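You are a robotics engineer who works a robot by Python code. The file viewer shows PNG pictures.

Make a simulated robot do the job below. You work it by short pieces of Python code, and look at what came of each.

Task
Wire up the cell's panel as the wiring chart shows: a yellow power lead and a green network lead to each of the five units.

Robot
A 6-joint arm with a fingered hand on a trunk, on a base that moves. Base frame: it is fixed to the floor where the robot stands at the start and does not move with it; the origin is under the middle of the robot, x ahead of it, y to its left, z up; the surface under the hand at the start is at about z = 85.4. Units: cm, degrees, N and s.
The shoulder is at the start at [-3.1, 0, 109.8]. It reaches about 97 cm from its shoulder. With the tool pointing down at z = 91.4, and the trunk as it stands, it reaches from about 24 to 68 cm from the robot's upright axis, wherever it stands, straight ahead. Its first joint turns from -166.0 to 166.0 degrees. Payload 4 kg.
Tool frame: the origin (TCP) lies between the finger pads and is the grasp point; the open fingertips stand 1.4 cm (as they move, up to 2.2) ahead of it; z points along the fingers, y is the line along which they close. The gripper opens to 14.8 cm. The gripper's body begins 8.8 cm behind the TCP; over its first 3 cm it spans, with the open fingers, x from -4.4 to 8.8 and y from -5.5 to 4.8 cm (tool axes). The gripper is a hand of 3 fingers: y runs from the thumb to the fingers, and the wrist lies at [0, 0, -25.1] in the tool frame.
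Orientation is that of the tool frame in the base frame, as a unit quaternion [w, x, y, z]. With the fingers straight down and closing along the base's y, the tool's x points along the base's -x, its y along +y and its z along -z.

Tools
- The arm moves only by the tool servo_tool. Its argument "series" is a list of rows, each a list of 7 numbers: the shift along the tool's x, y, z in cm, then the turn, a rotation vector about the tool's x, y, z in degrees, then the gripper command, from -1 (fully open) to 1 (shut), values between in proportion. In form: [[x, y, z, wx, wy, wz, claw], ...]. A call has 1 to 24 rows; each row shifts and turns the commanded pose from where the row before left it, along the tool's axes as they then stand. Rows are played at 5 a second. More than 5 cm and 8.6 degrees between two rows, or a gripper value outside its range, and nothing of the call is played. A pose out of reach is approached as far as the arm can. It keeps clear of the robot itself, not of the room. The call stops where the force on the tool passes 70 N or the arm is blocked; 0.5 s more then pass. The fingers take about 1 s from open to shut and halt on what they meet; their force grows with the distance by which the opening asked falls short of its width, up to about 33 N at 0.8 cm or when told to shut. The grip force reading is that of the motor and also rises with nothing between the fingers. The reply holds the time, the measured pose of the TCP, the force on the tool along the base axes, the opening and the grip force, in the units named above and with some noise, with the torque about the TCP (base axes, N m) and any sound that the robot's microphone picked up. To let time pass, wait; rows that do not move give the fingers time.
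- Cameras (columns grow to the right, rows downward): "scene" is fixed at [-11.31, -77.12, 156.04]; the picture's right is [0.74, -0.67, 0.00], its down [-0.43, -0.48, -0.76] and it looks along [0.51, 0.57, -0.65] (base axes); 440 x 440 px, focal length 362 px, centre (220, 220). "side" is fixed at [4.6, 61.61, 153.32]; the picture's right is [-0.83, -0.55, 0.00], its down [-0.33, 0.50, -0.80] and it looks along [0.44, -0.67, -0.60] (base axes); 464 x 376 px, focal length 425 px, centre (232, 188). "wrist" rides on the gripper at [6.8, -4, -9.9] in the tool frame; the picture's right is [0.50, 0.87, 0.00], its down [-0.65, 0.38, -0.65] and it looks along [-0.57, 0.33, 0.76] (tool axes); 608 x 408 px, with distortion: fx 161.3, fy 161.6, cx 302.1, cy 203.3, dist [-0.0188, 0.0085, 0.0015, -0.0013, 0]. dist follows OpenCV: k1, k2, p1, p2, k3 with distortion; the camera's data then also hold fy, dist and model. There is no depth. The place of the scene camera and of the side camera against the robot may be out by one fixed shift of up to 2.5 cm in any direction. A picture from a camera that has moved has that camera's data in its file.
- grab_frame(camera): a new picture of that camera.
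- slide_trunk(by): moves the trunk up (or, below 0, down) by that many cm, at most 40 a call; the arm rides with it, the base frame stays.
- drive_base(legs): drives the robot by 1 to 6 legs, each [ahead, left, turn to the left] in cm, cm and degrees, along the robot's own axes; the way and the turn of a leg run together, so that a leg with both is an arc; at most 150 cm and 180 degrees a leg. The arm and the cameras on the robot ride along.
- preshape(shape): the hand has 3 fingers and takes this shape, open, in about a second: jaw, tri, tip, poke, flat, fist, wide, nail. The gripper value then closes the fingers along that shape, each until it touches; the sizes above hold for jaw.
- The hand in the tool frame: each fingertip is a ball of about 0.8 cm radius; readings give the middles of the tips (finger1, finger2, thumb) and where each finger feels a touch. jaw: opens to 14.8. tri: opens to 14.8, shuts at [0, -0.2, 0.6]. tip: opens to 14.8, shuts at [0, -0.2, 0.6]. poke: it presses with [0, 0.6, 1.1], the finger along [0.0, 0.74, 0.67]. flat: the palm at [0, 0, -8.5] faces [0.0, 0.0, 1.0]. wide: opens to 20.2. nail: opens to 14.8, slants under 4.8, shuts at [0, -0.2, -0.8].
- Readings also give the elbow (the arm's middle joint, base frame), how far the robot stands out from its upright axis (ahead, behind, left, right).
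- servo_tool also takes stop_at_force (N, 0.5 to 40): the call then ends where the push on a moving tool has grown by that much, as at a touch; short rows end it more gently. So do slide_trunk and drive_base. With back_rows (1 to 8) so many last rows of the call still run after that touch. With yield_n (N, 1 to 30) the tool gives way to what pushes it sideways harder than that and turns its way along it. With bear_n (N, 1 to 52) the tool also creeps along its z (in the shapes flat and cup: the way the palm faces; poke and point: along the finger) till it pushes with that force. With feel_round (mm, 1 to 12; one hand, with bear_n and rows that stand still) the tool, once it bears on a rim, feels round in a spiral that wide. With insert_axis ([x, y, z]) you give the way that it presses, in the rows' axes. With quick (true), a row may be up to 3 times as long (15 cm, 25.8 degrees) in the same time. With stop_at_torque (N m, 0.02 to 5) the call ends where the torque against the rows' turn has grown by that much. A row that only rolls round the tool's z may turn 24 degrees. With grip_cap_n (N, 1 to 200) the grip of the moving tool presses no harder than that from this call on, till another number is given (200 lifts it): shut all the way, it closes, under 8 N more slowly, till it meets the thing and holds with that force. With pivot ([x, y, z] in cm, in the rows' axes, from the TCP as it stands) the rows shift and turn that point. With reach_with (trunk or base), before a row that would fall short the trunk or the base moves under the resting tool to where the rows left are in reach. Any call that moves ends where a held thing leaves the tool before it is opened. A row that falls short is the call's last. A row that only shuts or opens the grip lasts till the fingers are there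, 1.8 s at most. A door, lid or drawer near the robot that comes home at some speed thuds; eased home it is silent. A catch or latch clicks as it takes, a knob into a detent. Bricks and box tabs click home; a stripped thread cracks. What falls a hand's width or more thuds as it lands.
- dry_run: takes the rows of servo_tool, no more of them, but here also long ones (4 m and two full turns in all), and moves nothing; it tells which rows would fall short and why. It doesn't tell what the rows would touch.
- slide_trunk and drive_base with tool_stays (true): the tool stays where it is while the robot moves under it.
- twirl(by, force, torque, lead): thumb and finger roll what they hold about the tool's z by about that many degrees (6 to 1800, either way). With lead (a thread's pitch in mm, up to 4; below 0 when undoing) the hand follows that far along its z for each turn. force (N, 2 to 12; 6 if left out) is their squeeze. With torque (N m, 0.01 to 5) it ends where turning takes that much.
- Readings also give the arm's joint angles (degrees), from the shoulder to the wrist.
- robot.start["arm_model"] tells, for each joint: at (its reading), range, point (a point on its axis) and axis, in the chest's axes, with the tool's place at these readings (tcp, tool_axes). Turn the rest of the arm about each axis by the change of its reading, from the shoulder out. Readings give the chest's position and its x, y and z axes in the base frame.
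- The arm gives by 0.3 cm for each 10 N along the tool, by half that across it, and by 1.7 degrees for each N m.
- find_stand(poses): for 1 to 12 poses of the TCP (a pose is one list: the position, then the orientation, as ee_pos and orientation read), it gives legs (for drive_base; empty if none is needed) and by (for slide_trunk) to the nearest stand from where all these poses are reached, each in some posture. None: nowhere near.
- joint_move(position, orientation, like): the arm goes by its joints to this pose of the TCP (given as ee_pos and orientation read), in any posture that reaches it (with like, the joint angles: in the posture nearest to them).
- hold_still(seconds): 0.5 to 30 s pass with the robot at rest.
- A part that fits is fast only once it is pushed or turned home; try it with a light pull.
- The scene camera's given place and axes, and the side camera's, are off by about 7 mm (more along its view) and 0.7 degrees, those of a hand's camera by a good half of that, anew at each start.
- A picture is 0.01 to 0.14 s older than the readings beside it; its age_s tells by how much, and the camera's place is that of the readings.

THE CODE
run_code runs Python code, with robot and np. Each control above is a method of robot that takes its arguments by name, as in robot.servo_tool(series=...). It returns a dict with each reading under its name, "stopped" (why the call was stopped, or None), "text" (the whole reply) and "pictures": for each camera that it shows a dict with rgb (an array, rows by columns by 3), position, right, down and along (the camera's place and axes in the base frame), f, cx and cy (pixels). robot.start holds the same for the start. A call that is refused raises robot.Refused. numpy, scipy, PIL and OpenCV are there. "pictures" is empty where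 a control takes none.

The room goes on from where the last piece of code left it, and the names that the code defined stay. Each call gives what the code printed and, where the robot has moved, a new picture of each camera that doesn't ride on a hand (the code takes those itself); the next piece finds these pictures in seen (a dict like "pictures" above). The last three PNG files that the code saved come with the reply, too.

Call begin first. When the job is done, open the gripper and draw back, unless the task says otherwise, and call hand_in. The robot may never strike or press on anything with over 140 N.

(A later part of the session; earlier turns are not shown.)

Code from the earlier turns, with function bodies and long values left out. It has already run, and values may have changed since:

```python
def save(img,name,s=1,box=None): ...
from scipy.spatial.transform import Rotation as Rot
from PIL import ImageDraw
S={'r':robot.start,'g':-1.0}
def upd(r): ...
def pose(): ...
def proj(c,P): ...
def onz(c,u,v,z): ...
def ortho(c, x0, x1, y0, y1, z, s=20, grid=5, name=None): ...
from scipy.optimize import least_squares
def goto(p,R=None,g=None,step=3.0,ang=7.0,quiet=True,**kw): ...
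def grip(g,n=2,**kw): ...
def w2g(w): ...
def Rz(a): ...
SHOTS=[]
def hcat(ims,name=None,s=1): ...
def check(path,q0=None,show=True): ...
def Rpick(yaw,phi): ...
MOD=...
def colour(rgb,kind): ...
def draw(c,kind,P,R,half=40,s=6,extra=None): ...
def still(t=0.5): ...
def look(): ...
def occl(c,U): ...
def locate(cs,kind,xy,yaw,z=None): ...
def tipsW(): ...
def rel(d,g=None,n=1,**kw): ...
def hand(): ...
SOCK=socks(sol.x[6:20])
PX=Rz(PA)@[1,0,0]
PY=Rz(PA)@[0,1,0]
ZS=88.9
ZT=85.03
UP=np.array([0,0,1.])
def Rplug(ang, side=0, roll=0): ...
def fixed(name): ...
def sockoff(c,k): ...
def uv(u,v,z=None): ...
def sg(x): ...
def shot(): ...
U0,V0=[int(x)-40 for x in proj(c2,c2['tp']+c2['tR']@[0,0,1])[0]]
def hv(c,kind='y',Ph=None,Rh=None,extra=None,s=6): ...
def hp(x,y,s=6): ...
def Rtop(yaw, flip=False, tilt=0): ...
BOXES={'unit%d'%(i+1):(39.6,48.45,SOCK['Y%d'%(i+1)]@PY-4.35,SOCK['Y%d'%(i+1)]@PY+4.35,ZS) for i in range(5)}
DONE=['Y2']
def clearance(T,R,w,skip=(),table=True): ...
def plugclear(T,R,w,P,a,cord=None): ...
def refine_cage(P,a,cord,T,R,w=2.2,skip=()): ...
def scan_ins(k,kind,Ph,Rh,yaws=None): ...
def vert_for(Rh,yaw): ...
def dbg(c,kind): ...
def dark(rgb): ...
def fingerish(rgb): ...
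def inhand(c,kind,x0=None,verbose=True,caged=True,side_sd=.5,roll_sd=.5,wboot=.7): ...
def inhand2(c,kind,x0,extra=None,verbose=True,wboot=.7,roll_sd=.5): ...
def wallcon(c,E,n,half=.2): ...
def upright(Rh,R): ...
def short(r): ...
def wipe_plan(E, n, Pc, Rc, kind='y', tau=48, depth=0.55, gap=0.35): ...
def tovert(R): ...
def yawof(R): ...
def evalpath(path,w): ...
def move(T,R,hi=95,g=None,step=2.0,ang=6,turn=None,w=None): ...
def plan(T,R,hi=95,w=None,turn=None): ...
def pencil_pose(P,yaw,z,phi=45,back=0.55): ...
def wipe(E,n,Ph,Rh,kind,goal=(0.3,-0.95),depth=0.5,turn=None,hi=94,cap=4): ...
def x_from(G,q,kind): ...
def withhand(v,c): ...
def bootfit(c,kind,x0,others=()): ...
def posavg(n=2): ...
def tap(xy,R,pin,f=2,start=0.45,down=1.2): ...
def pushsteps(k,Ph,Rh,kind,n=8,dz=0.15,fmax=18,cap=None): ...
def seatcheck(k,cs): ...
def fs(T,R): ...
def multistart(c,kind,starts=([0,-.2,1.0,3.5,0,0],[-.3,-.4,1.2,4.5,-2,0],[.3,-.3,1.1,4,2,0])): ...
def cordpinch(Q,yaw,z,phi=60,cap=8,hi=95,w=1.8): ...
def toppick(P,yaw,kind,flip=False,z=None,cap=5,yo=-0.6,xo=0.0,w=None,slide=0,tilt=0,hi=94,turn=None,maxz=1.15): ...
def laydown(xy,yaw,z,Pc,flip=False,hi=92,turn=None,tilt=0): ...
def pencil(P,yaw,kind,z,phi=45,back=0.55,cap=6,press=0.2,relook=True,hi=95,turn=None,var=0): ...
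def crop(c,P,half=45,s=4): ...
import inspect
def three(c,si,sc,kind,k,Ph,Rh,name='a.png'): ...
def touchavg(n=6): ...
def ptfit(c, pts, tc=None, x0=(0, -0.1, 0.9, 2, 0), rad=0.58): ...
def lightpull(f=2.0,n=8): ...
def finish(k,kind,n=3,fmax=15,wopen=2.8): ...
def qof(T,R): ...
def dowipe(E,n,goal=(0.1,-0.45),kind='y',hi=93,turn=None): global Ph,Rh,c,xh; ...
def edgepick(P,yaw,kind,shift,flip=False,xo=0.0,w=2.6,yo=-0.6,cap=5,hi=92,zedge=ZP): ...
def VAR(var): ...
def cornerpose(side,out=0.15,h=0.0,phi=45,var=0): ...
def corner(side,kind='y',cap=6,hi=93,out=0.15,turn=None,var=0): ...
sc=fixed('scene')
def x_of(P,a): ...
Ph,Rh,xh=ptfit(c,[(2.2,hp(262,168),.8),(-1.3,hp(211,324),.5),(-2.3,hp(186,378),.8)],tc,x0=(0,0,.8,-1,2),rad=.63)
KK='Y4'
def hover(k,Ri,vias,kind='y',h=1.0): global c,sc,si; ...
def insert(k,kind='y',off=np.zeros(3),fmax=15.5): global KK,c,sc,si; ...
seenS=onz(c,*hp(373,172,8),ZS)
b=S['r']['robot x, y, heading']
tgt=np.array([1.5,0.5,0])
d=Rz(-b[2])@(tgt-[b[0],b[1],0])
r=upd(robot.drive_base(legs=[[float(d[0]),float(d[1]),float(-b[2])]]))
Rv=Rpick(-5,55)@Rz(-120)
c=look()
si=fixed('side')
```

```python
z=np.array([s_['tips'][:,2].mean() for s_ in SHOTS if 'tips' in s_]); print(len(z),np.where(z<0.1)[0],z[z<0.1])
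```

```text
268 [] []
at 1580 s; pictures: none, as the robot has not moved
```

```python
move([50,12,103],Rtop(150),hi=103,w=13)
r=upd(robot.preshape(shape='nail'));S['g']=-1;ims=[]
for w in (5,3.5,2.4,1.5,0):
    grip(w2g(w),4);still();print(w,S['r']['grip_width'],S['r']['fingertips'])
    si=fixed('side');ims.append(crop(si,pose()[0]+UP*3,32,5))
c=shot();hcat(ims,'a.png');hv(c,s=6).save('b.png')
```

```text
5 5.01 [[2.79, 1.72, -0.77], [-2.83, 1.68, -0.7], [-0.02, -3.27, -0.65]]
3.5 3.63 [[2.21, 1.27, -0.83], [-2.3, 1.26, -0.79], [-0.04, -2.53, -0.77]]
2.4 2.38 [[1.81, 1.0, -0.84], [-1.71, 0.98, -0.74], [0.06, -2.01, -0.86]]
1.5 1.49 [[1.31, 0.79, -0.82], [-1.26, 0.77, -0.83], [0.07, -1.68, -0.78]]
0 0.0 [[0.51, 0.36, -0.82], [-0.57, 0.2, -0.72], [-0.01, -0.6, -0.81]]
at 1602 s; pictures: scene, side, a.png, b.png
```

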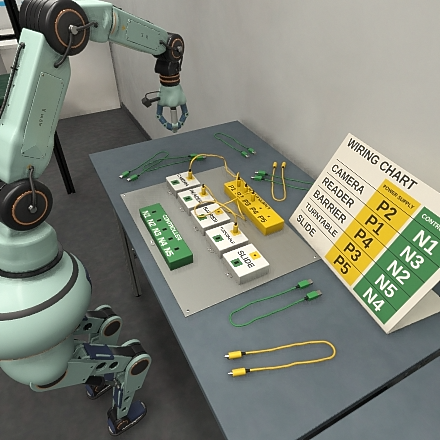

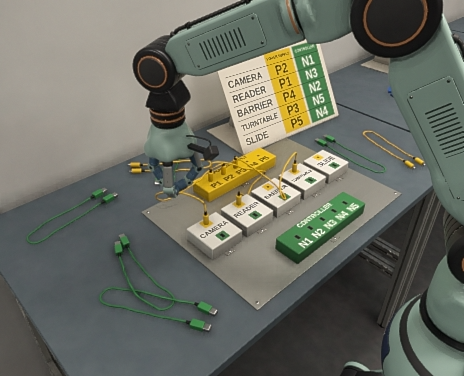

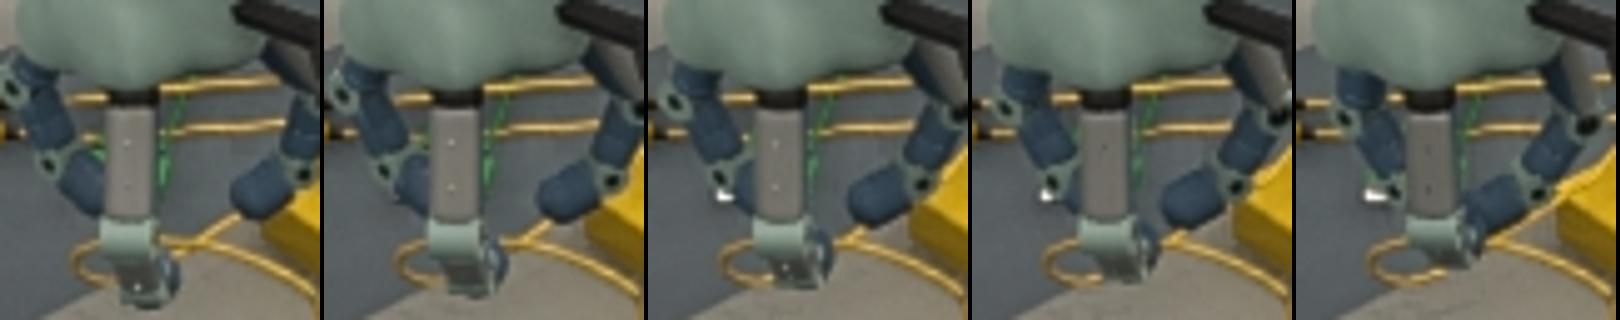

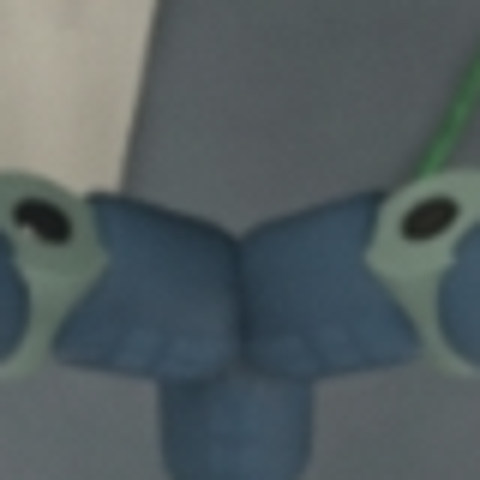

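```python
grip(w2g(1.9),3)
for phi in (65,55,45):
    R=Rpick(-70,phi);t=np.array(S['r']['fingertips']);G=t[:2].mean(0);T=np.array([57,11.8,ZT+.8])-R@G
    if phi==65: move(T+UP*3,R,hi=100,w=3)
    goto(T+UP*1.3,R,stop_at_force=3);r=rel(-UP*1.6,None,10,stop_at_force=2.5);still();print(phi,tipsW()[:,2]-ZT,S['r'].get('touch'),S['r']['fingertips']);rel(UP*2,None,2)
```

```text
goto: err 0.42 cm 0.2 deg pos [57.12, 11.04, 88.58] F [0.0, -0.3, 0.1] w 1.89 gf 0.0 q [-20.8, 38.6, 0.0, 81.4, -34.7, 56.6, -68.9] stop: None
65 [0.86 0.81 2.  ] [[1.51, 1.39, -0.08], [-1.59, 1.37, -0.13], None] [[1.49, 0.79, -0.8], [-1.51, 0.84, -0.76], [0.02, -1.8, -0.85]]
55 [0.94 0.94 2.5 ] [[3.41, 2.36, -0.72], None, None] [[1.49, 0.8, -0.78], [-1.5, 0.88, -0.82], [0.02, -1.8, -0.85]]
45 [1.23 1.19 3.1 ] [[3.29, 2.49, -0.76], None, None] [[1.49, 0.8, -0.78], [-1.52, 0.88, -0.83], [0.02, -1.8, -0.85]]
at 1621 s; pictures: scene, side
```

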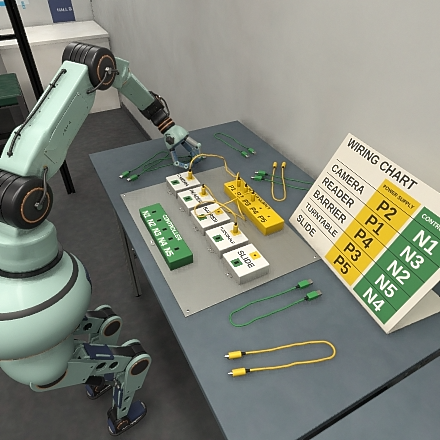

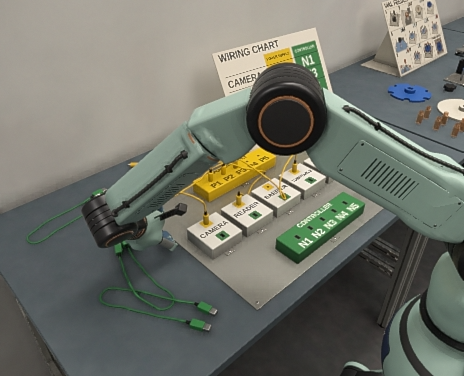

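```python
rel(UP*8,None,3);move([45,0,106],Rtop(120),hi=104,g=-1,w=13)
r=upd(robot.preshape(shape='tip'));S['g']=-1
def driveto(u,v):
    b=S['r']['robot x, y, heading'];tgt=PX*u+PY*v;d=Rz(-b[2])@(tgt-[b[0],b[1],0])
    r=upd(robot.drive_base(legs=[[float(d[0]),float(d[1]),float(-b[2])]]));b=r['robot x, y, heading'];print('base',b,'uv',np.array([b[0],b[1],0])@PX,np.array([b[0],b[1],0])@PY,r['stopped'])
driveto(1.0,-16)
move([34,-48,101],Rtop(60),hi=104,w=14);c=look();sc=fixed('scene')
hcat([ortho(c,10,55,-68,-30,ZT+.4,16),ortho(sc,10,55,-68,-30,ZT+.4,16)],'a.png');print([sockoff(c,k) for k in ('G5','Y5','N5','G4')])
```

```text
goto: err 0.46 cm 0.3 deg pos [45.04, 0.09, 106.45] F [0.5, -0.4, -0.3] w 14.7 gf 0.1 q [0.2, 6.9, 0.0, 98.3, -0.2, 65.2, -30.5] stop: None
base [-3.06, -16.38, 0.0] uv 1.0806237286783231 -16.628296736497617 None
[None, None, None, None]
at 1636 s; pictures: scene, side, a.png
```

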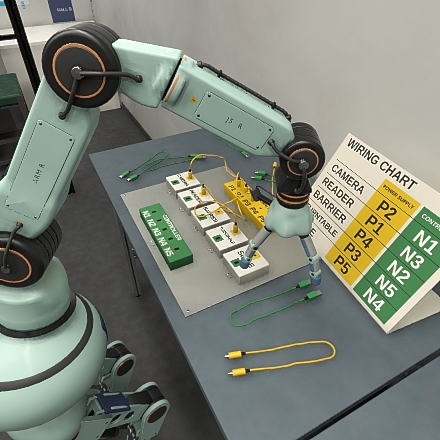

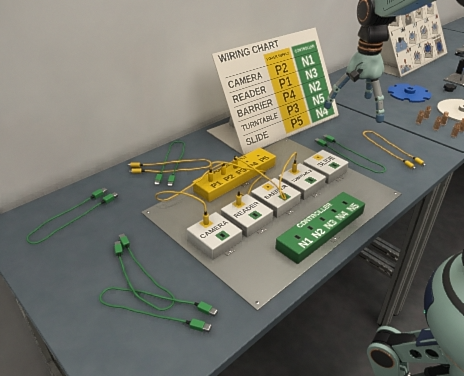

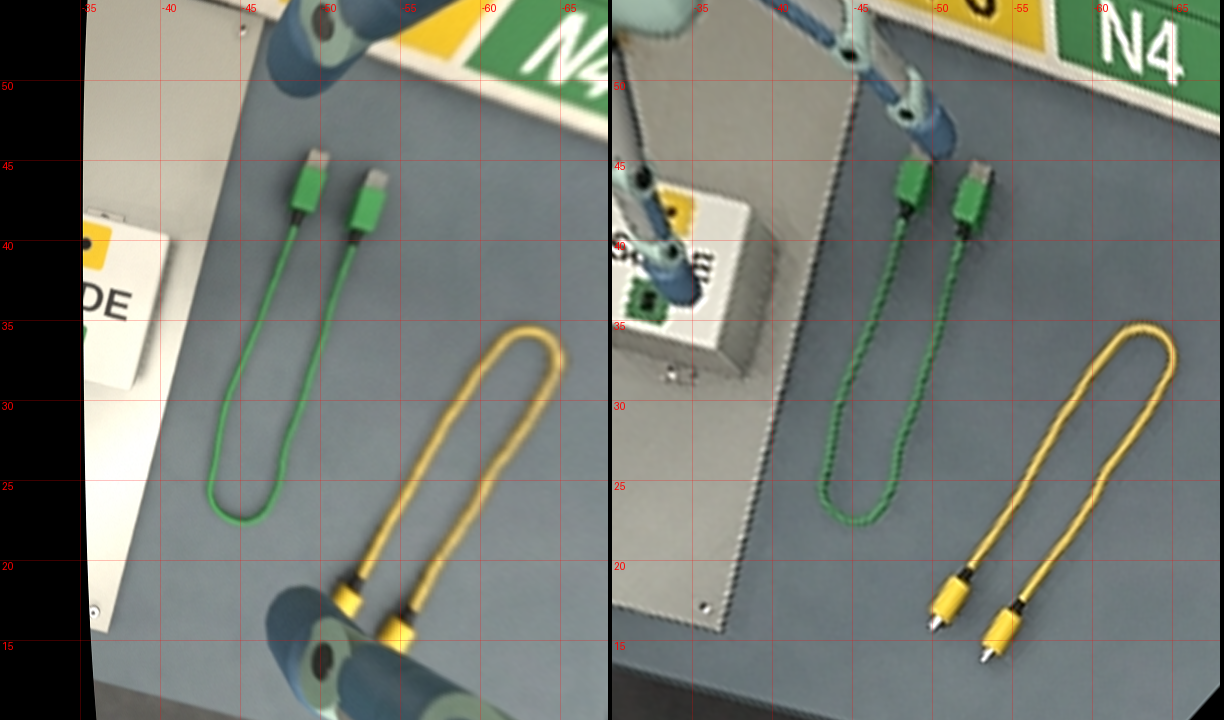

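```python
P,yaw=locate([c,sc],'g',(43.2,-49.3),-16,ZT)
T,R=pencil_pose(P,yaw,ZT);print(qof(T,R),qof(T+UP*5,R))
ok=pencil(P,yaw,'g',ZT,hi=97);print(ok)
```

```text
plug [ 43.01 -49.1   85.61] yaw -17.6 rms 0.130
(array([  40.,   30.,    0.,  121.,  -44.,  -30., -152.]), np.float64(0.0), 20) (array([  41.,   23.,    0.,  121.,  -55.,  -26., -140.]), np.float64(0.0), 26)
clear [(0.97, 'panel', 'f2.1'), (1.27, 'unit5', 'f2.2')]
plug [ 43.18 -49.    85.61] yaw -20.6 rms 0.081
down [0.85 0.79 2.72] [[1.32, 1.26, 1.48], [-1.15, 1.36, 1.58], None]
tips [[1.46, 0.66, 0.64], [-1.36, 0.62, 0.59], [-0.03, -0.68, 0.47]] w 0.8 gf 5.9 F [0.09, -0.2, -0.15] {'touch': [[0.81, 0.61, 0.62], [-0.64, 0.52, 0.65], [0.04, -0.2, 0.86]]} None
True
at 1660 s; pictures: scene, side, a.png
```

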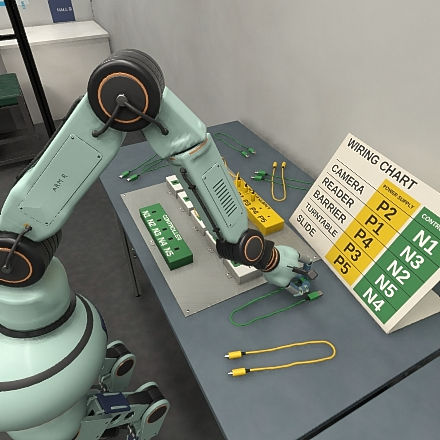

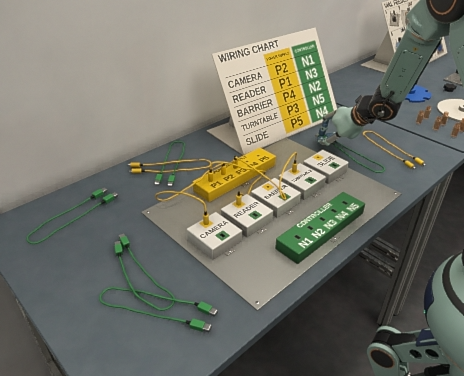

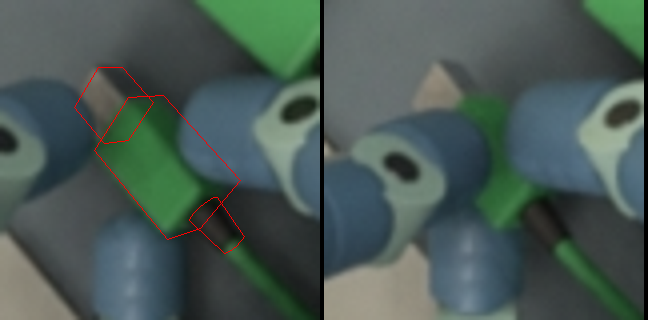

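```python
c=S['c'];Ph,Rh,xh=multistart(c,'g',starts=([0,0.2,1.1,4.5,0,0],[0,0.3,1.1,4,0,0]))
still(5);c2=shot();hand();P2,R2,x2=inhand2(c2,'g',xh)
hcat([hv(c,'g',Ph,Rh),hv(c2,'g',P2,R2)],'a.png')
```

```text
in hand [ 0.29  0.34  1.17 59.71 25.4   0.33] rms 0.138 pri [ 0.26 -0.09 -0.16  0.07  0.74  1.27] tip [ 1.34 -1.57  2.29]
tips [[1.46, 0.66, 0.64], [-1.36, 0.62, 0.59], [-0.03, -0.68, 0.47]] w 0.84 gf 5.7 F [-0.13, 0.0, -0.05] {'touch': [[0.82, 0.59, 0.52], [-0.71, 0.6, 0.59], [-0.1, -0.2, 0.89]]} None
in hand [ 0.29  0.39  1.19 63.16 27.5   0.4 ] rms 0.124 pri [-0.08 -0.38 -0.13  0.01  0.17  0.11] tip [ 1.42 -1.55  2.17]
at 1665 s; pictures: scene, side, a.png
```

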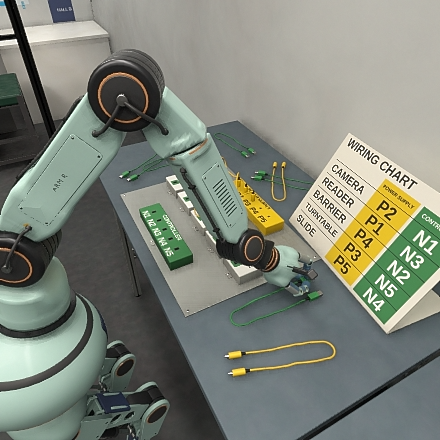

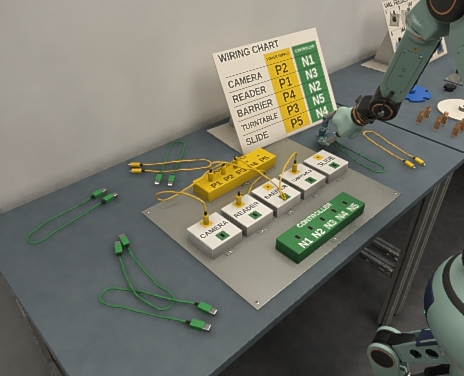

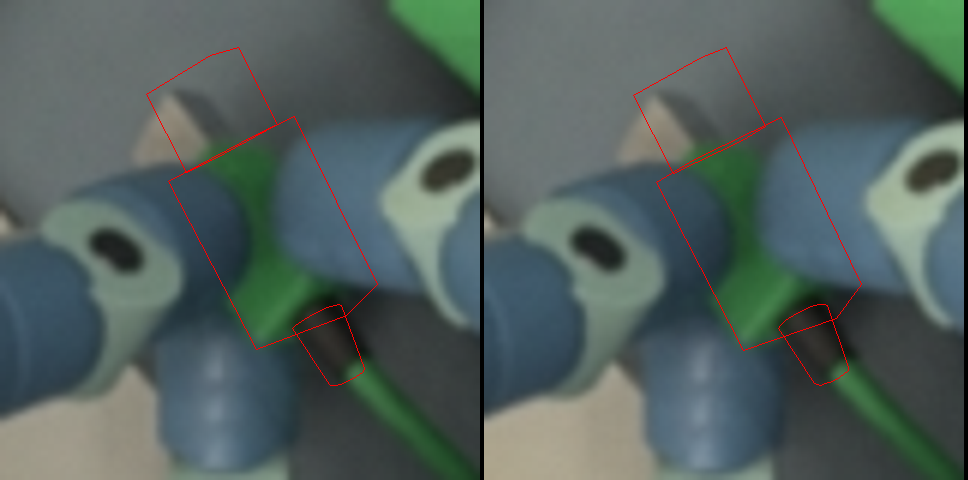

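```python
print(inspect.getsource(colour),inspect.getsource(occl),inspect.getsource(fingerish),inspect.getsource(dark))
Ph=np.array([0.03,0.3,1.1]);Rh=Rplug(45);im0=hv(c2,'g',Ph,Rh)
ok=wipe(uv(44,BOXES['unit5'][2],ZS),PY,Ph,Rh,'g',goal=(0.03,-0.2),hi=93);print(ok)
rel(-PY*1.8+UP*.7,None,3);grip(1,1,grip_cap_n=5);still();c=shot();hand()
hcat([im0]+S['ims']+[hv(S['c'],s=4),hv(c,s=8)],'a.png')
```

```text
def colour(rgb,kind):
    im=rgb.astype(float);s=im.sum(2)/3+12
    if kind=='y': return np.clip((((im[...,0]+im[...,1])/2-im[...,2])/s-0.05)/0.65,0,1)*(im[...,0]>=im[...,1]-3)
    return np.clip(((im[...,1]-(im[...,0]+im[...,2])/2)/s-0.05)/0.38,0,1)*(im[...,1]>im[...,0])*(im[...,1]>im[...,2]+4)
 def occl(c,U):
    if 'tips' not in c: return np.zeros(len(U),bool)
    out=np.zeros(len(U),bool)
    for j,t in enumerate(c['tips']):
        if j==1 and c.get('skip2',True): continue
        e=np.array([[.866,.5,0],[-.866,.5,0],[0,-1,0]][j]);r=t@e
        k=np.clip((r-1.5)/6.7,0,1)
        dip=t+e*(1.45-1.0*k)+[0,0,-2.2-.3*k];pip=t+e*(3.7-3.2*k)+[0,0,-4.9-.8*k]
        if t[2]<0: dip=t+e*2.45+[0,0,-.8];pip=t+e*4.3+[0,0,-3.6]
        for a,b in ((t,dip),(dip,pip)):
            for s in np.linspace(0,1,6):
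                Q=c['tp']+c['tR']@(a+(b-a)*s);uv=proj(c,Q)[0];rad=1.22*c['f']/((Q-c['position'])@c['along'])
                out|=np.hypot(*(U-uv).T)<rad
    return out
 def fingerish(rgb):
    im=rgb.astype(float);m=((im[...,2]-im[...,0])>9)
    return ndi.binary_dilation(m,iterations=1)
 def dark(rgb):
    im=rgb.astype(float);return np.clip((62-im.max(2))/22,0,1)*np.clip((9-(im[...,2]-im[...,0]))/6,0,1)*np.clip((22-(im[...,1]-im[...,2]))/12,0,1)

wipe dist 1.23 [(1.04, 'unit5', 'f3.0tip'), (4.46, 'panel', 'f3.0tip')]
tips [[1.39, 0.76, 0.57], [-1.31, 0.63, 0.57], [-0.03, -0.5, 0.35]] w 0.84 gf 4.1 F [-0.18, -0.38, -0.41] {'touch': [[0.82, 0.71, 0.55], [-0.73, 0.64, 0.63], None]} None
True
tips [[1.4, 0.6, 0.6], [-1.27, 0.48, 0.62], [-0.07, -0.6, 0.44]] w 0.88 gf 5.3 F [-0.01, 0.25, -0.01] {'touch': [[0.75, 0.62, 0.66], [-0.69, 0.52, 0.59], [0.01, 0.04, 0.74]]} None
at 1682 s; pictures: scene, side, a.png
```

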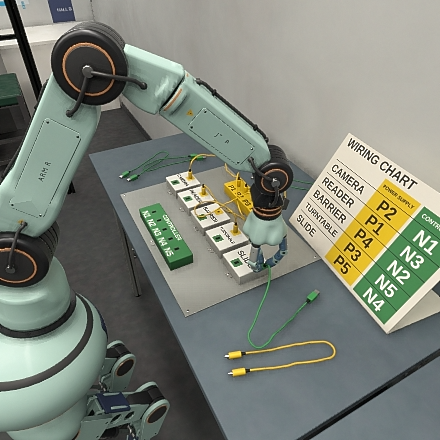

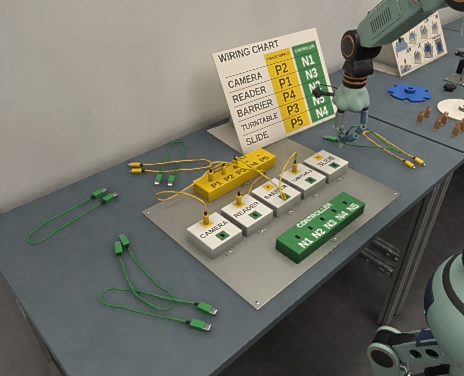

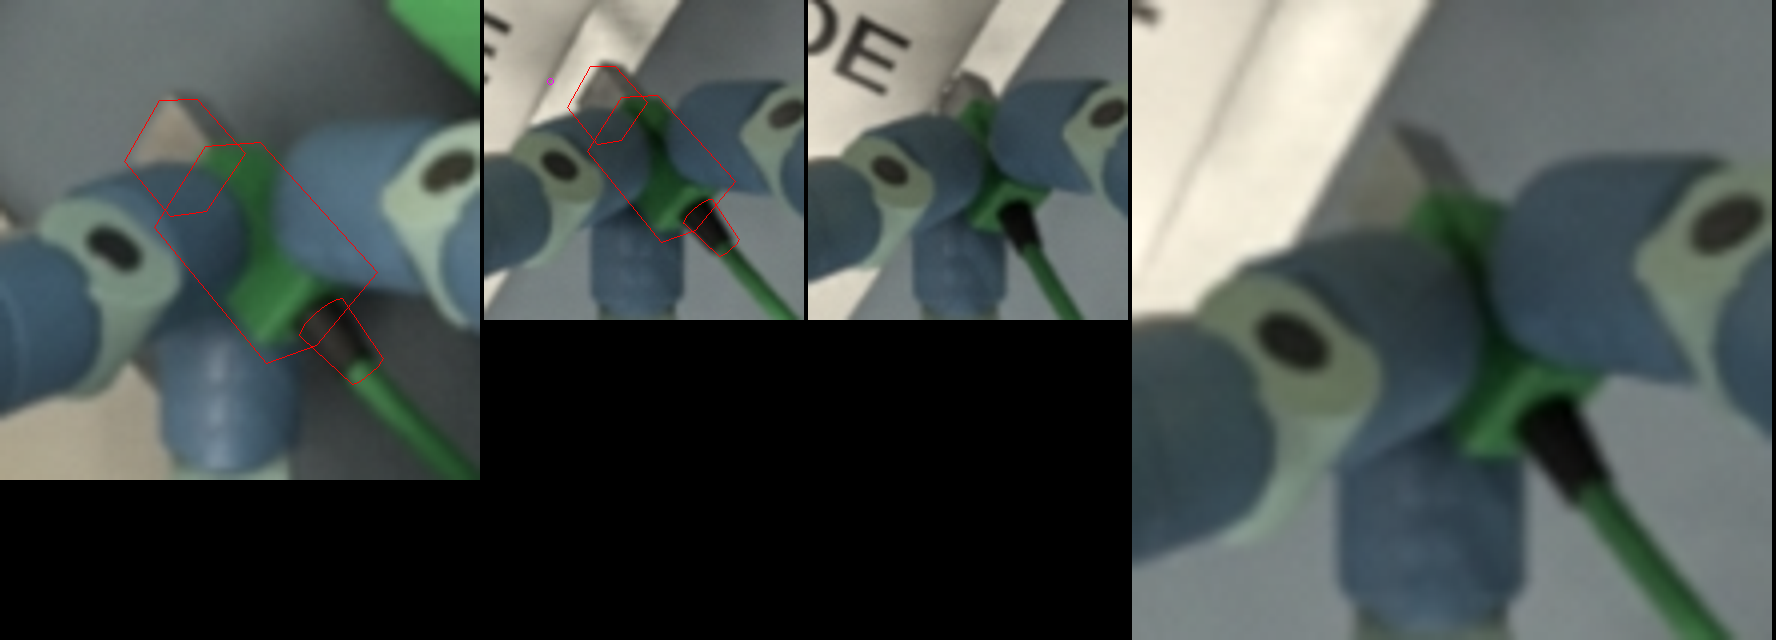

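```python
def boxd(q):
    b=np.abs(q[...,1:])-[.725,.6];return np.linalg.norm(np.maximum(b,0),axis=-1)+np.minimum(b.max(-1),0)
GP={'tFR':(2.45,.575,-.4),'tBR':(2.45,.575,.4),'tFL':(2.45,-.575,-.4),'tBL':(2.45,-.575,.4),'fTR':(1.3,.725,-.6),'fTL':(1.3,-.725,-.6),'fBR':(1.3,.725,.6),'rTL':(-1.3,-.725,-.6),'rTR':(-1.3,.725,-.6),'rBR':(-1.3,.725,.6),'rBL':(-1.3,-.725,.6),'boot':(-2.3,0,0),'rear':(-1.3,0,0)}
def gfit(c,pts,tc,x0,s=8,roll_sd=.5):
    W=lambda q:c['tp']+c['tR']@q
    def f(x):
        R=Rplug(*(x[3:]*10));o=[(proj(c,W(x[:3]+R@np.array(GP[k])))[0]-hp(*p,s))/.8 for k,p in pts.items()]
        if tc is not None: o.append(boxd((tc-x[:3])@R)/.05)
        o.append([(x[5]-x0[5])/roll_sd]);return np.concatenate(o)
    so=least_squares(f,x0);x=so.x;R=Rplug(*(x[3:]*10));print('gfit',x*[1,1,1,10,10,10],'res',so.fun,'tip',x[:3]+2.45*R[:,0]);return x[:3],R,x
def gdraw(c,P,R,s=8,extra=None):
    I=hv(c,s=s,extra=extra);d=ImageDraw.Draw(I);Pw=c['tp']+c['tR']@P;Rw=c['tR']@R
    for (a0,a1,w,h) in ((-1.3,1.3,.725,.6),(1.3,2.45,.575,.4)):
        V=np.array([[a,b,e] for a in (a0,a1) for b in (-w,w) for e in (-h,h)]);U=(proj(c,Pw+V@Rw.T)-[U0,V0]+.5)*s;cam=(c['position']-Pw)@Rw
        for i in range(8):
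            for j in range(i):
                df=np.abs(V[i]-V[j])>1e-6
                if df.sum()==1:
                    cen=np.array([(a0+a1)/2,0,0])
                    if any((cam[k]-V[i][k])*np.sign(V[i][k]-cen[k])>0 for k in range(3) if not df[k]): d.line([tuple(U[i]),tuple(U[j])],fill=(255,0,0))
    u=(proj(c,Pw+Rw@[-2.3,0,0])[0]-[U0,V0]+.5)*s;d.ellipse([u[0]-3,u[1]-3,u[0]+3,u[1]+3],outline=(255,0,0));return I
tc,_=touchavg(3)
Ph,Rh,xh=gfit(c,dict(tFR=(263,124),tBR=(311,138),tFL=(215,197),fTR=(300,195),rTL=(328,453),rTR=(388,365),boot=(458,490)),tc,[0,.4,1.2,3,0,0])
gdraw(c,Ph,Rh).save('a.png')
```

```text
gfit [ 0.04  0.34  1.32 28.3  -0.05 -2.61] res [-0.46  0.17  1.02 -0.37  0.32  1.13 -1.29 -2.29 -0.14  1.25  1.68 -0.54 -0.77  0.24  0.65  0.1  -0.02 -0.52] tip [ 0.03 -0.82  3.48]
at 1683 s; pictures: scene, side, a.png
```

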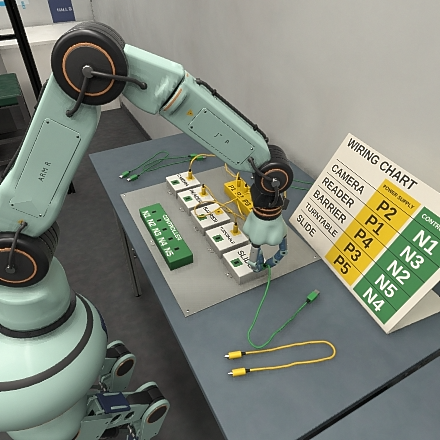

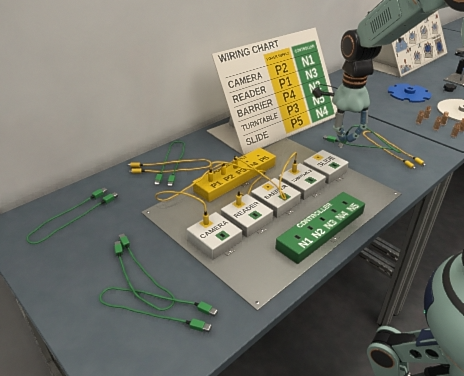

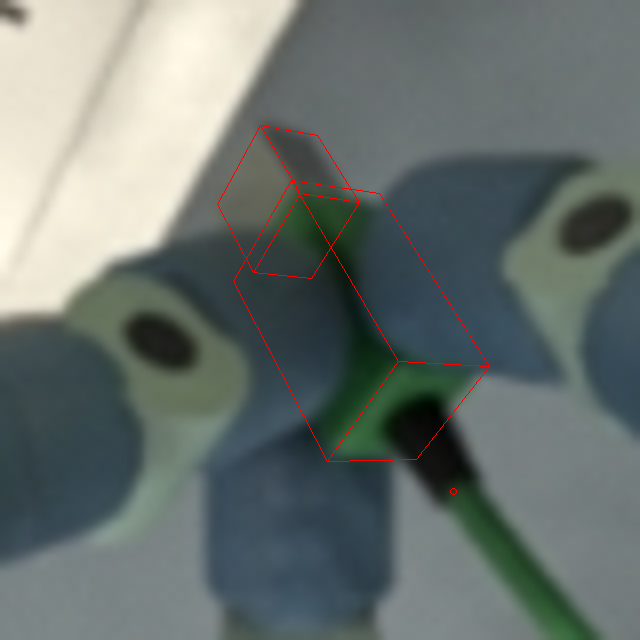

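```python
def Rg(Rh,sgn=None):
    # plug pointing down, its width along the slot; the nearer of the two ways round unless sgn is given
    R0=pose()[1];o=[np.stack([-UP,s_*PX,np.cross(-UP,s_*PX)],1)@Rh.T for s_ in ((1,-1) if sgn is None else (sgn,))]
    return min(o,key=lambda R:Rot.from_matrix(R0.T@R).magnitude())
KK='G5';Ri=Rg(Rh);T=SOCK[KK]-Ri@(Ph+2.45*Rh[:,0]);print(clearance(T-UP*1.15,Ri,1.3),qof(T,Ri))
hover(KK,Ri,[pose()[0]+UP*2.5],'g',h=0.7)
hcat([hv(c,s=8,extra=[SOCK[KK]]),gdraw(c,Ph,Rh)],'a.png');Pw=c['tp']+c['tR']@Ph
hcat([draw(v,'g',Pw,c['tR']@Rh,17,14,extra=[SOCK[KK]]) for v in (si,sc)],'b.png')
```

```text
[(0.27, 'unit5', 'f3.0tip'), (1.73, 'unit4', 'f3.1')] (array([  8.,  17.,   0., 115., -36.,  49., 126.]), np.float64(0.0), 32)
tips [[1.4, 0.6, 0.6], [-1.32, 0.47, 0.54], [-0.04, -0.55, 0.42]] w 0.86 gf 5.7 F [0.19, -0.61, -0.04] {'touch': [[0.8, 0.58, 0.62], [-0.66, 0.53, 0.54], [0.02, 0.05, 0.69]]} None
sockoff None
at 1691 s; pictures: scene, side, a.png, b.png
```

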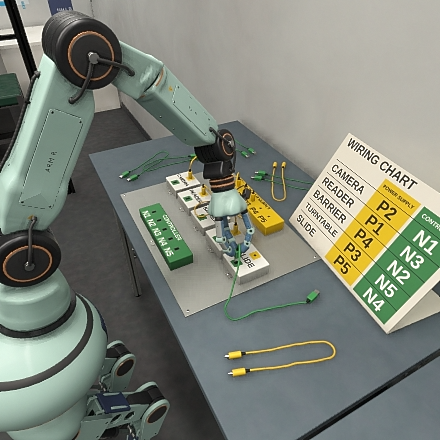

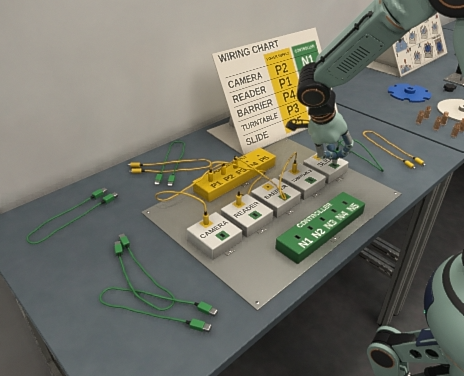

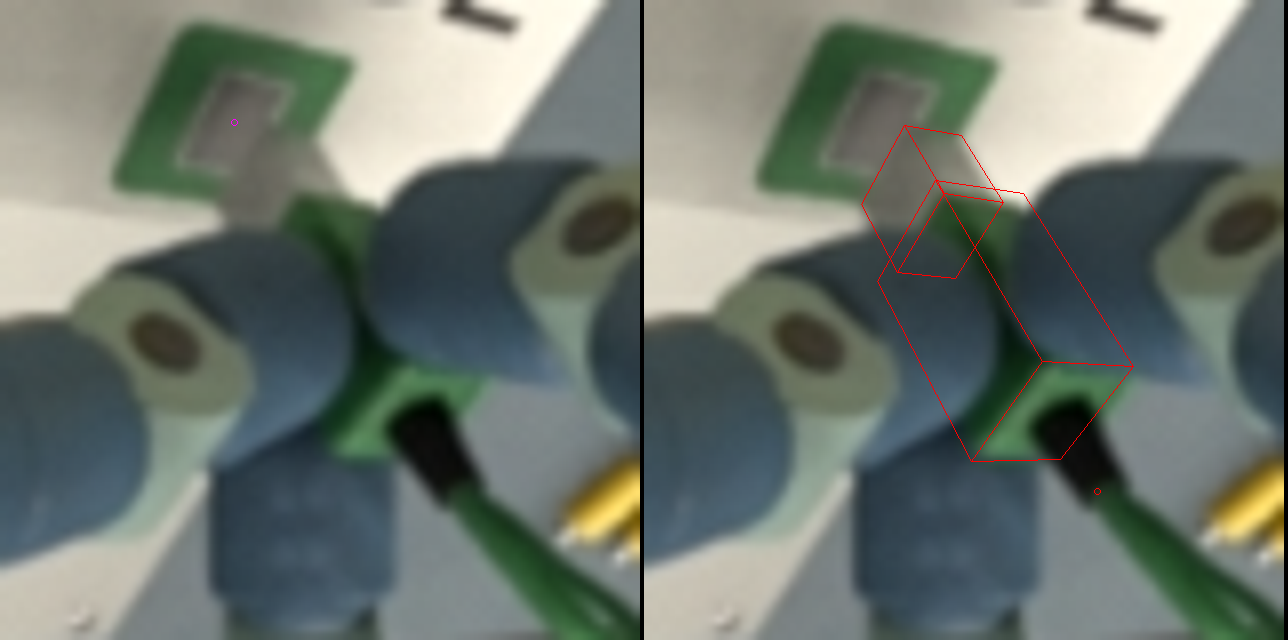

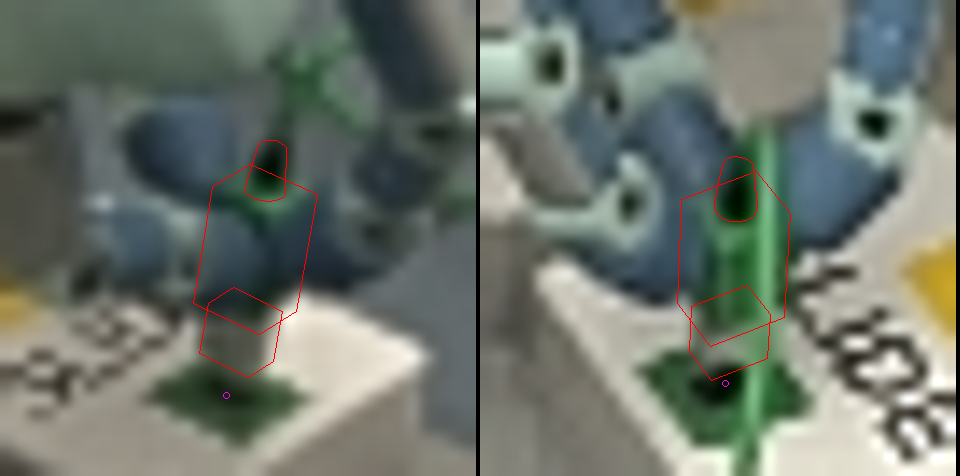

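```python
pin=Ph+2.45*Rh[:,0]
dz=tap(SOCK[KK][:2],Ri,pin,f=2,start=0.5,down=1.2);ct=shot()
h=pushsteps(KK,Ph,Rh,'g',n=6,dz=.2,fmax=9,cap=8)
c=shot();hand();hcat([gdraw(ct,Ph,Rh,extra=[SOCK[KK]]),gdraw(c,Ph,Rh,extra=[SOCK[KK]])],'a.png')
```

```text
tap at [0. 0.] -> tip off [-0.05  0.01 -0.14] F [-0.46  0.08  1.14] stopped
tip [-0.06  0.03 -0.24] F [-0.22  0.25  3.44] gf 8.8 tips [ 1.43  0.52  0.5  -1.16  0.52  0.45 -0.04 -0.42  0.29] []
tip [-0.17  0.1  -0.4 ] F [0.05 0.85 6.98] gf 8.2 tips [ 1.43  0.52  0.5  -1.17  0.64  0.45 -0.04 -0.42  0.29] []
tip [-0.09  0.03 -0.78] F [0.94 0.39 3.71] gf 8.2 tips [ 1.43  0.52  0.5  -1.17  0.64  0.45 -0.04 -0.42  0.29] []
tip [-0.07  0.09 -0.82] F [-0.2   0.74  5.69] gf 7.8 tips [ 1.43  0.52  0.5  -1.17  0.64  0.45 -0.04 -0.42  0.29] []
tip [-0.16  0.14 -0.94] F [0.21 1.45 7.94] gf 7.6 tips [ 1.35  0.68  0.52 -1.17  0.64  0.45 -0.04 -0.42  0.29] []
tip [-0.02  0.02 -1.04] F [-0.83  2.41 10.74] gf 7.9 tips [ 1.35  0.68  0.52 -1.17  0.64  0.45 -0.01 -0.37  0.3 ] []
tips [[1.35, 0.68, 0.52], [-1.17, 0.64, 0.45], [-0.01, -0.37, 0.3]] w 1.03 gf 7.9 F [-0.21, 2.54, 10.74] {'touch': [[0.82, 0.68, 0.49], [-0.75, 0.54, 0.53], [0.0, 0.15, 0.53]]} None
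at 1704 s; pictures: scene, side, a.png
```

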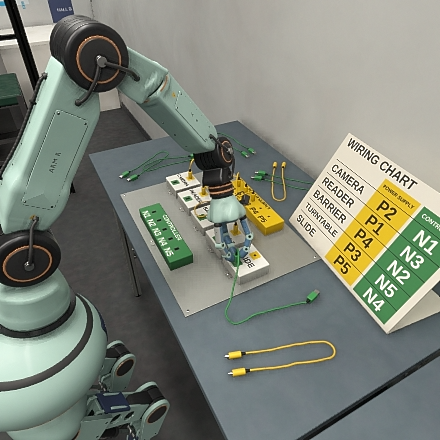

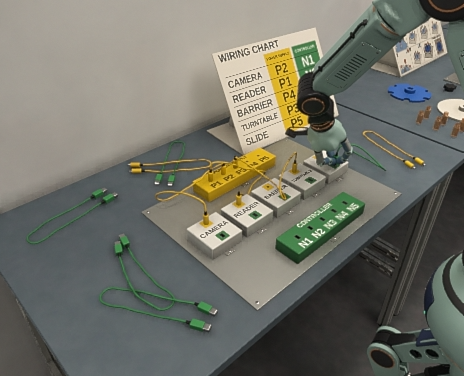

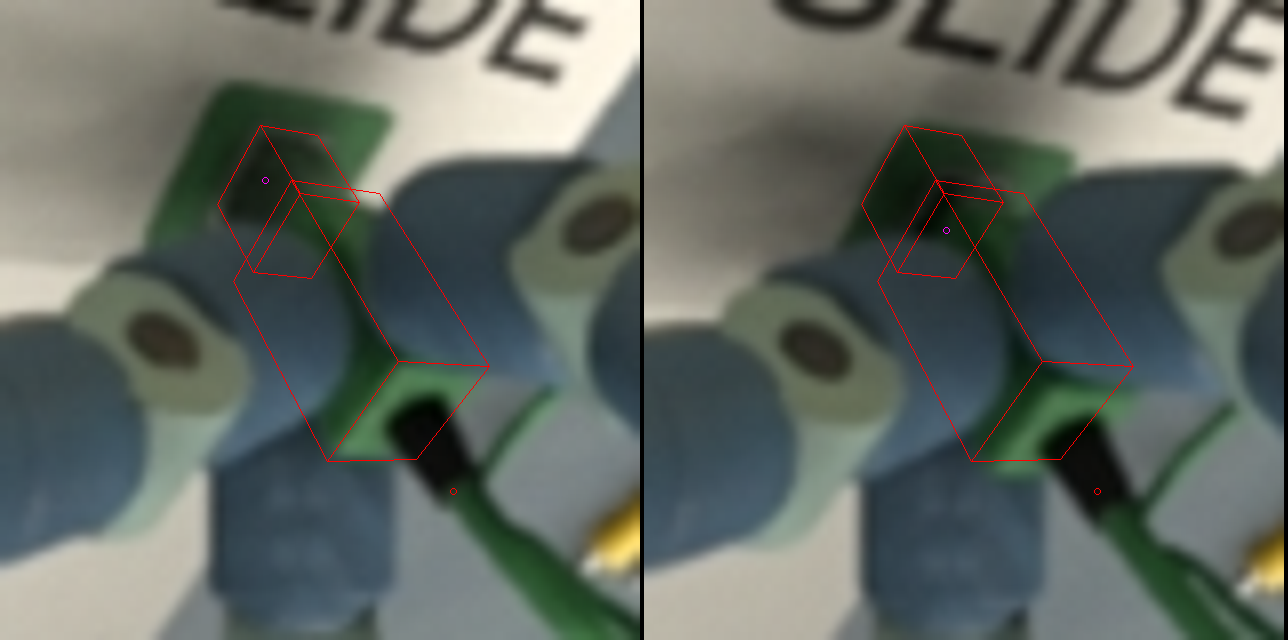

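```python
rel(PY*.06)
h=pushsteps(KK,Ph,Rh,'g',n=6,dz=.18,fmax=19,cap=12)
c=shot();hand();gdraw(c,Ph,Rh,extra=[SOCK[KK]]).save('a.png')
```

```text
tip [-0.07  0.2  -1.11] F [-0.48  0.56 11.81] gf 11.8 tips [ 1.33  0.74  0.56 -1.17  0.64  0.45 -0.03 -0.3   0.23] []
tip [-0.16  0.09 -1.44] F [ 0.17  1.51 10.66] gf 11.9 tips [ 1.33  0.74  0.56 -1.17  0.64  0.45  0.04 -0.29  0.27] []
tip [-0.11  0.1  -1.65] F [ 0.73  1.86 10.7 ] gf 11.8 tips [ 1.33  0.74  0.56 -1.17  0.64  0.45  0.04 -0.29  0.27] ['heard: snap']
tips [[1.33, 0.74, 0.56], [-1.17, 0.64, 0.45], [0.04, -0.29, 0.27]] w 0.95 gf 11.8 F [1.17, 1.62, 10.7] {'touch': [[0.68, 0.61, 0.45], [-0.71, 0.57, 0.49], [-0.01, 0.2, 0.46]]} None
at 1709 s; pictures: scene, side, a.png
```

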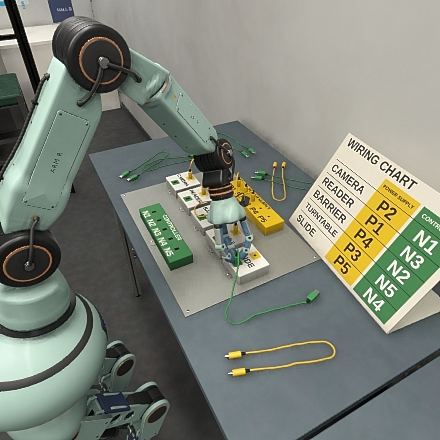

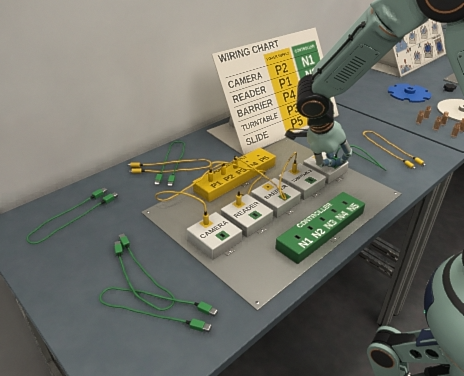

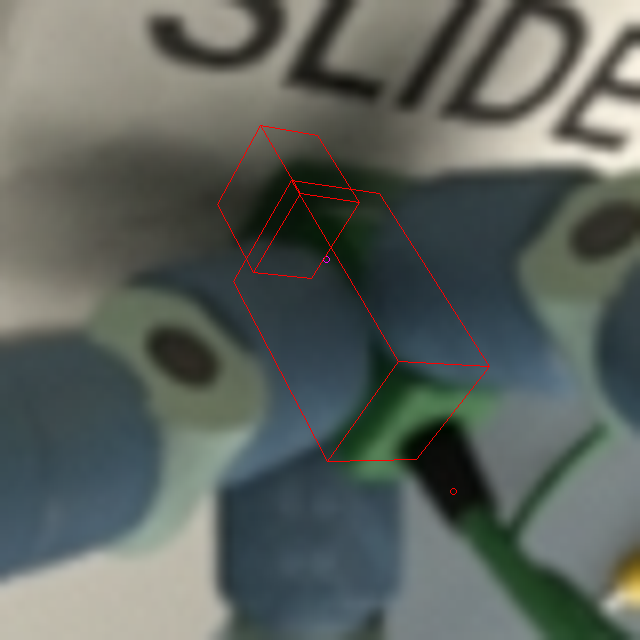

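```python
def finish(k,kind,n=3,fmax=15):
    pushsteps(k,Ph,Rh,kind,n=n,dz=.18,fmax=fmax);lightpull()
    rel(-UP*.05);w1=1.8 if kind=='y' else 2.05
    grip(w2g(w1),2);rel(UP*.7,None,2);R=pose()[1];rel(-R[:,2]*.6+UP*.6,w2g(3),2);rel(UP*3,None,3);still();c=shot();si=fixed('side');sc=fixed('scene')
    hcat(seatcheck(k,[c,si,sc]),'a.png');DONE.append(k);return c,si,sc
c,si,sc=finish(KK,'g')
ortho(sc,10,55,-68,-25,ZT+.4,16).save('b.png')
```

```text
tip [-0.13  0.06 -1.73] F [ 0.42  1.34 15.36] gf 11.9 tips [ 1.33  0.74  0.56 -1.18  0.62  0.39  0.01 -0.29  0.3 ] []
pull F [0.35, 0.18, -4.44] after 4 steps
at 1720 s; pictures: scene, side, a.png, b.png
```

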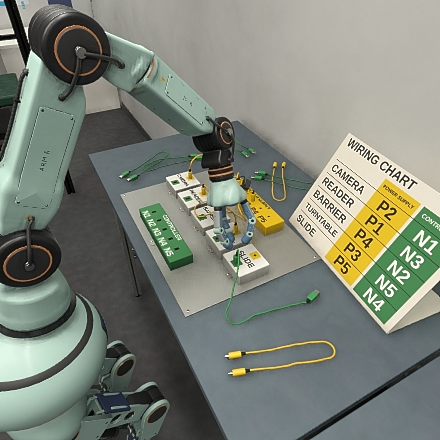

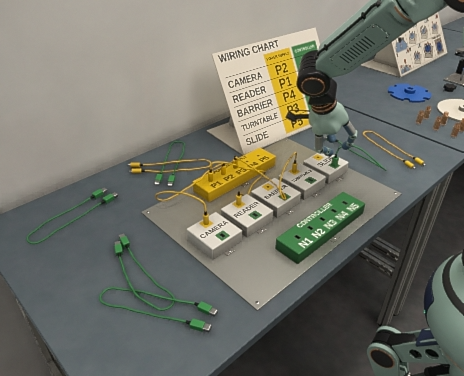

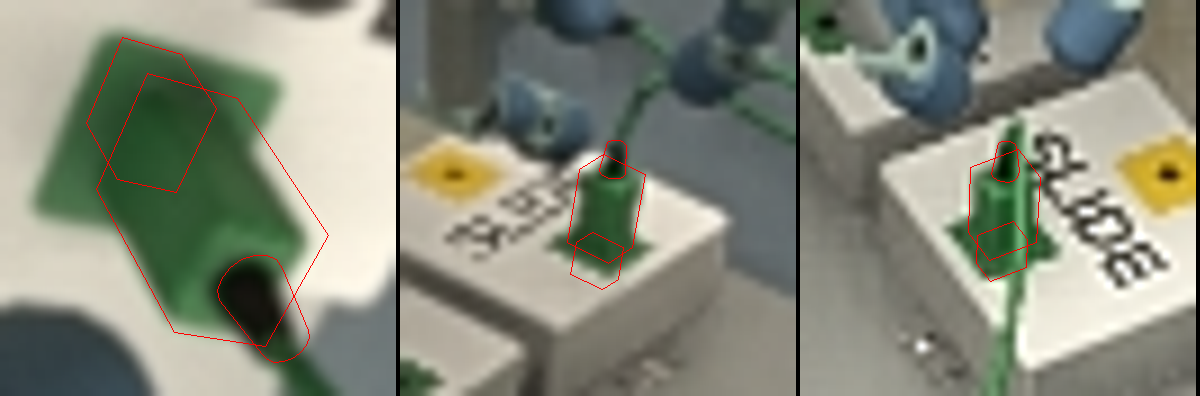

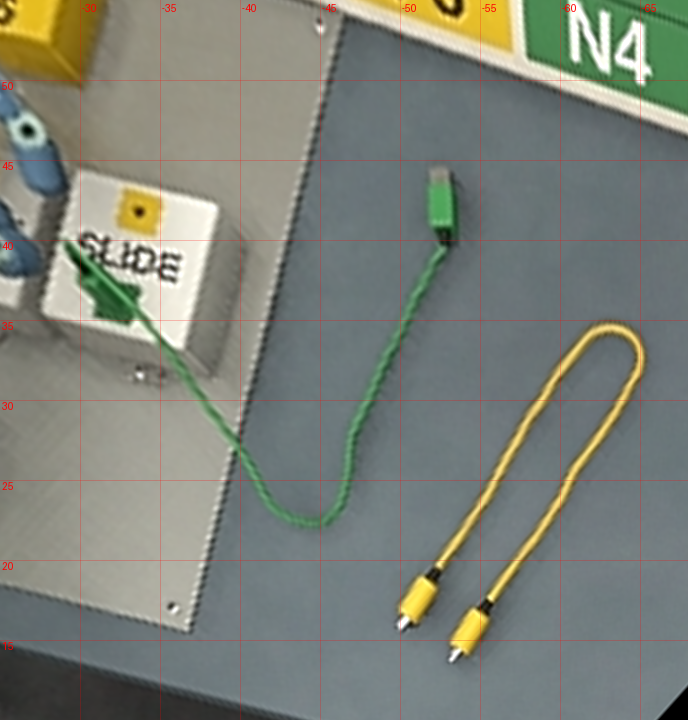

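```python
P,yaw=locate([sc,si],'g',(41.9,-52.4),5,ZT)
T,R=pencil_pose(P,yaw,ZT);move(T+UP*8,R,100,g=w2g(6),w=6);c=look();P,yaw=locate([c,sc],'g',P,yaw,ZT)
ok=pencil(P,yaw,'g',ZT,hi=92);print(ok)
def gwipe(E,n,goal=(0.03,0.1),hi=94,turn=None,P0=(0.03,0.3,1.1),a0=45):
    global Ph,Rh,c
    if P0 is not None: Ph=np.array(P0);Rh=Rplug(a0)
    ok=wipe(E,n,Ph,Rh,'g',goal=goal,hi=hi,turn=turn)
    rel(-n*1.8+UP*.7,None,3);grip(1,1,grip_cap_n=5);still();c=shot();hand()
    hcat(S['ims']+[hv(S['c'],s=4)],'b.png');hv(c,s=8).save('c.png');return ok
if ok: print(gwipe(uv(29.5,-17.05,ZS),PY,hi=95))
```

```text
plug [ 41.73 -52.78  85.61] yaw 4.9 rms 0.390
plug [ 41.59 -52.79  85.61] yaw 2.3 rms 0.134
clear [(5.42, 'panel', 'f2.2'), (7.32, 'unit5', 'f2.2')]
plug [ 41.59 -52.88  85.61] yaw 0.7 rms 0.086
down [0.84 0.85 2.94] [[1.21, 1.15, 1.45], [-1.13, 1.23, 1.49], None]
tips [[1.31, 0.64, 0.53], [-1.25, 0.68, 0.5], [0.0, -0.7, 0.44]] w 0.97 gf 5.9 F [-0.43, -0.24, 0.46] {'touch': [[0.81, 0.67, 0.53], [-0.68, 0.66, 0.55], [0.04, -0.16, 0.85]]} None
True
wipe dist 1.53 [(1.04, 'ctl', 'f3.0tip'), (4.46, 'panel', 'f1.0tip')]
tips [[1.46, 0.58, 0.6], [-1.31, 0.67, 0.51], [-0.03, -0.6, 0.36]] w 0.97 gf 3.9 F [-0.07, -0.49, -0.21] {'touch': [[0.81, 0.6, 0.46], [-0.68, 0.66, 0.54], None]} None
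tips [[1.38, 0.64, 0.64], [-1.24, 0.49, 0.42], [0.01, -0.45, 0.42]] w 0.92 gf 5.2 F [0.11, -0.21, 0.05] {'touch': [[0.82, 0.54, 0.56], [-0.67, 0.48, 0.45], [0.05, 0.13, 0.56]]} None
True
at 1757 s; pictures: scene, side, a.png, b.png, c.png
```

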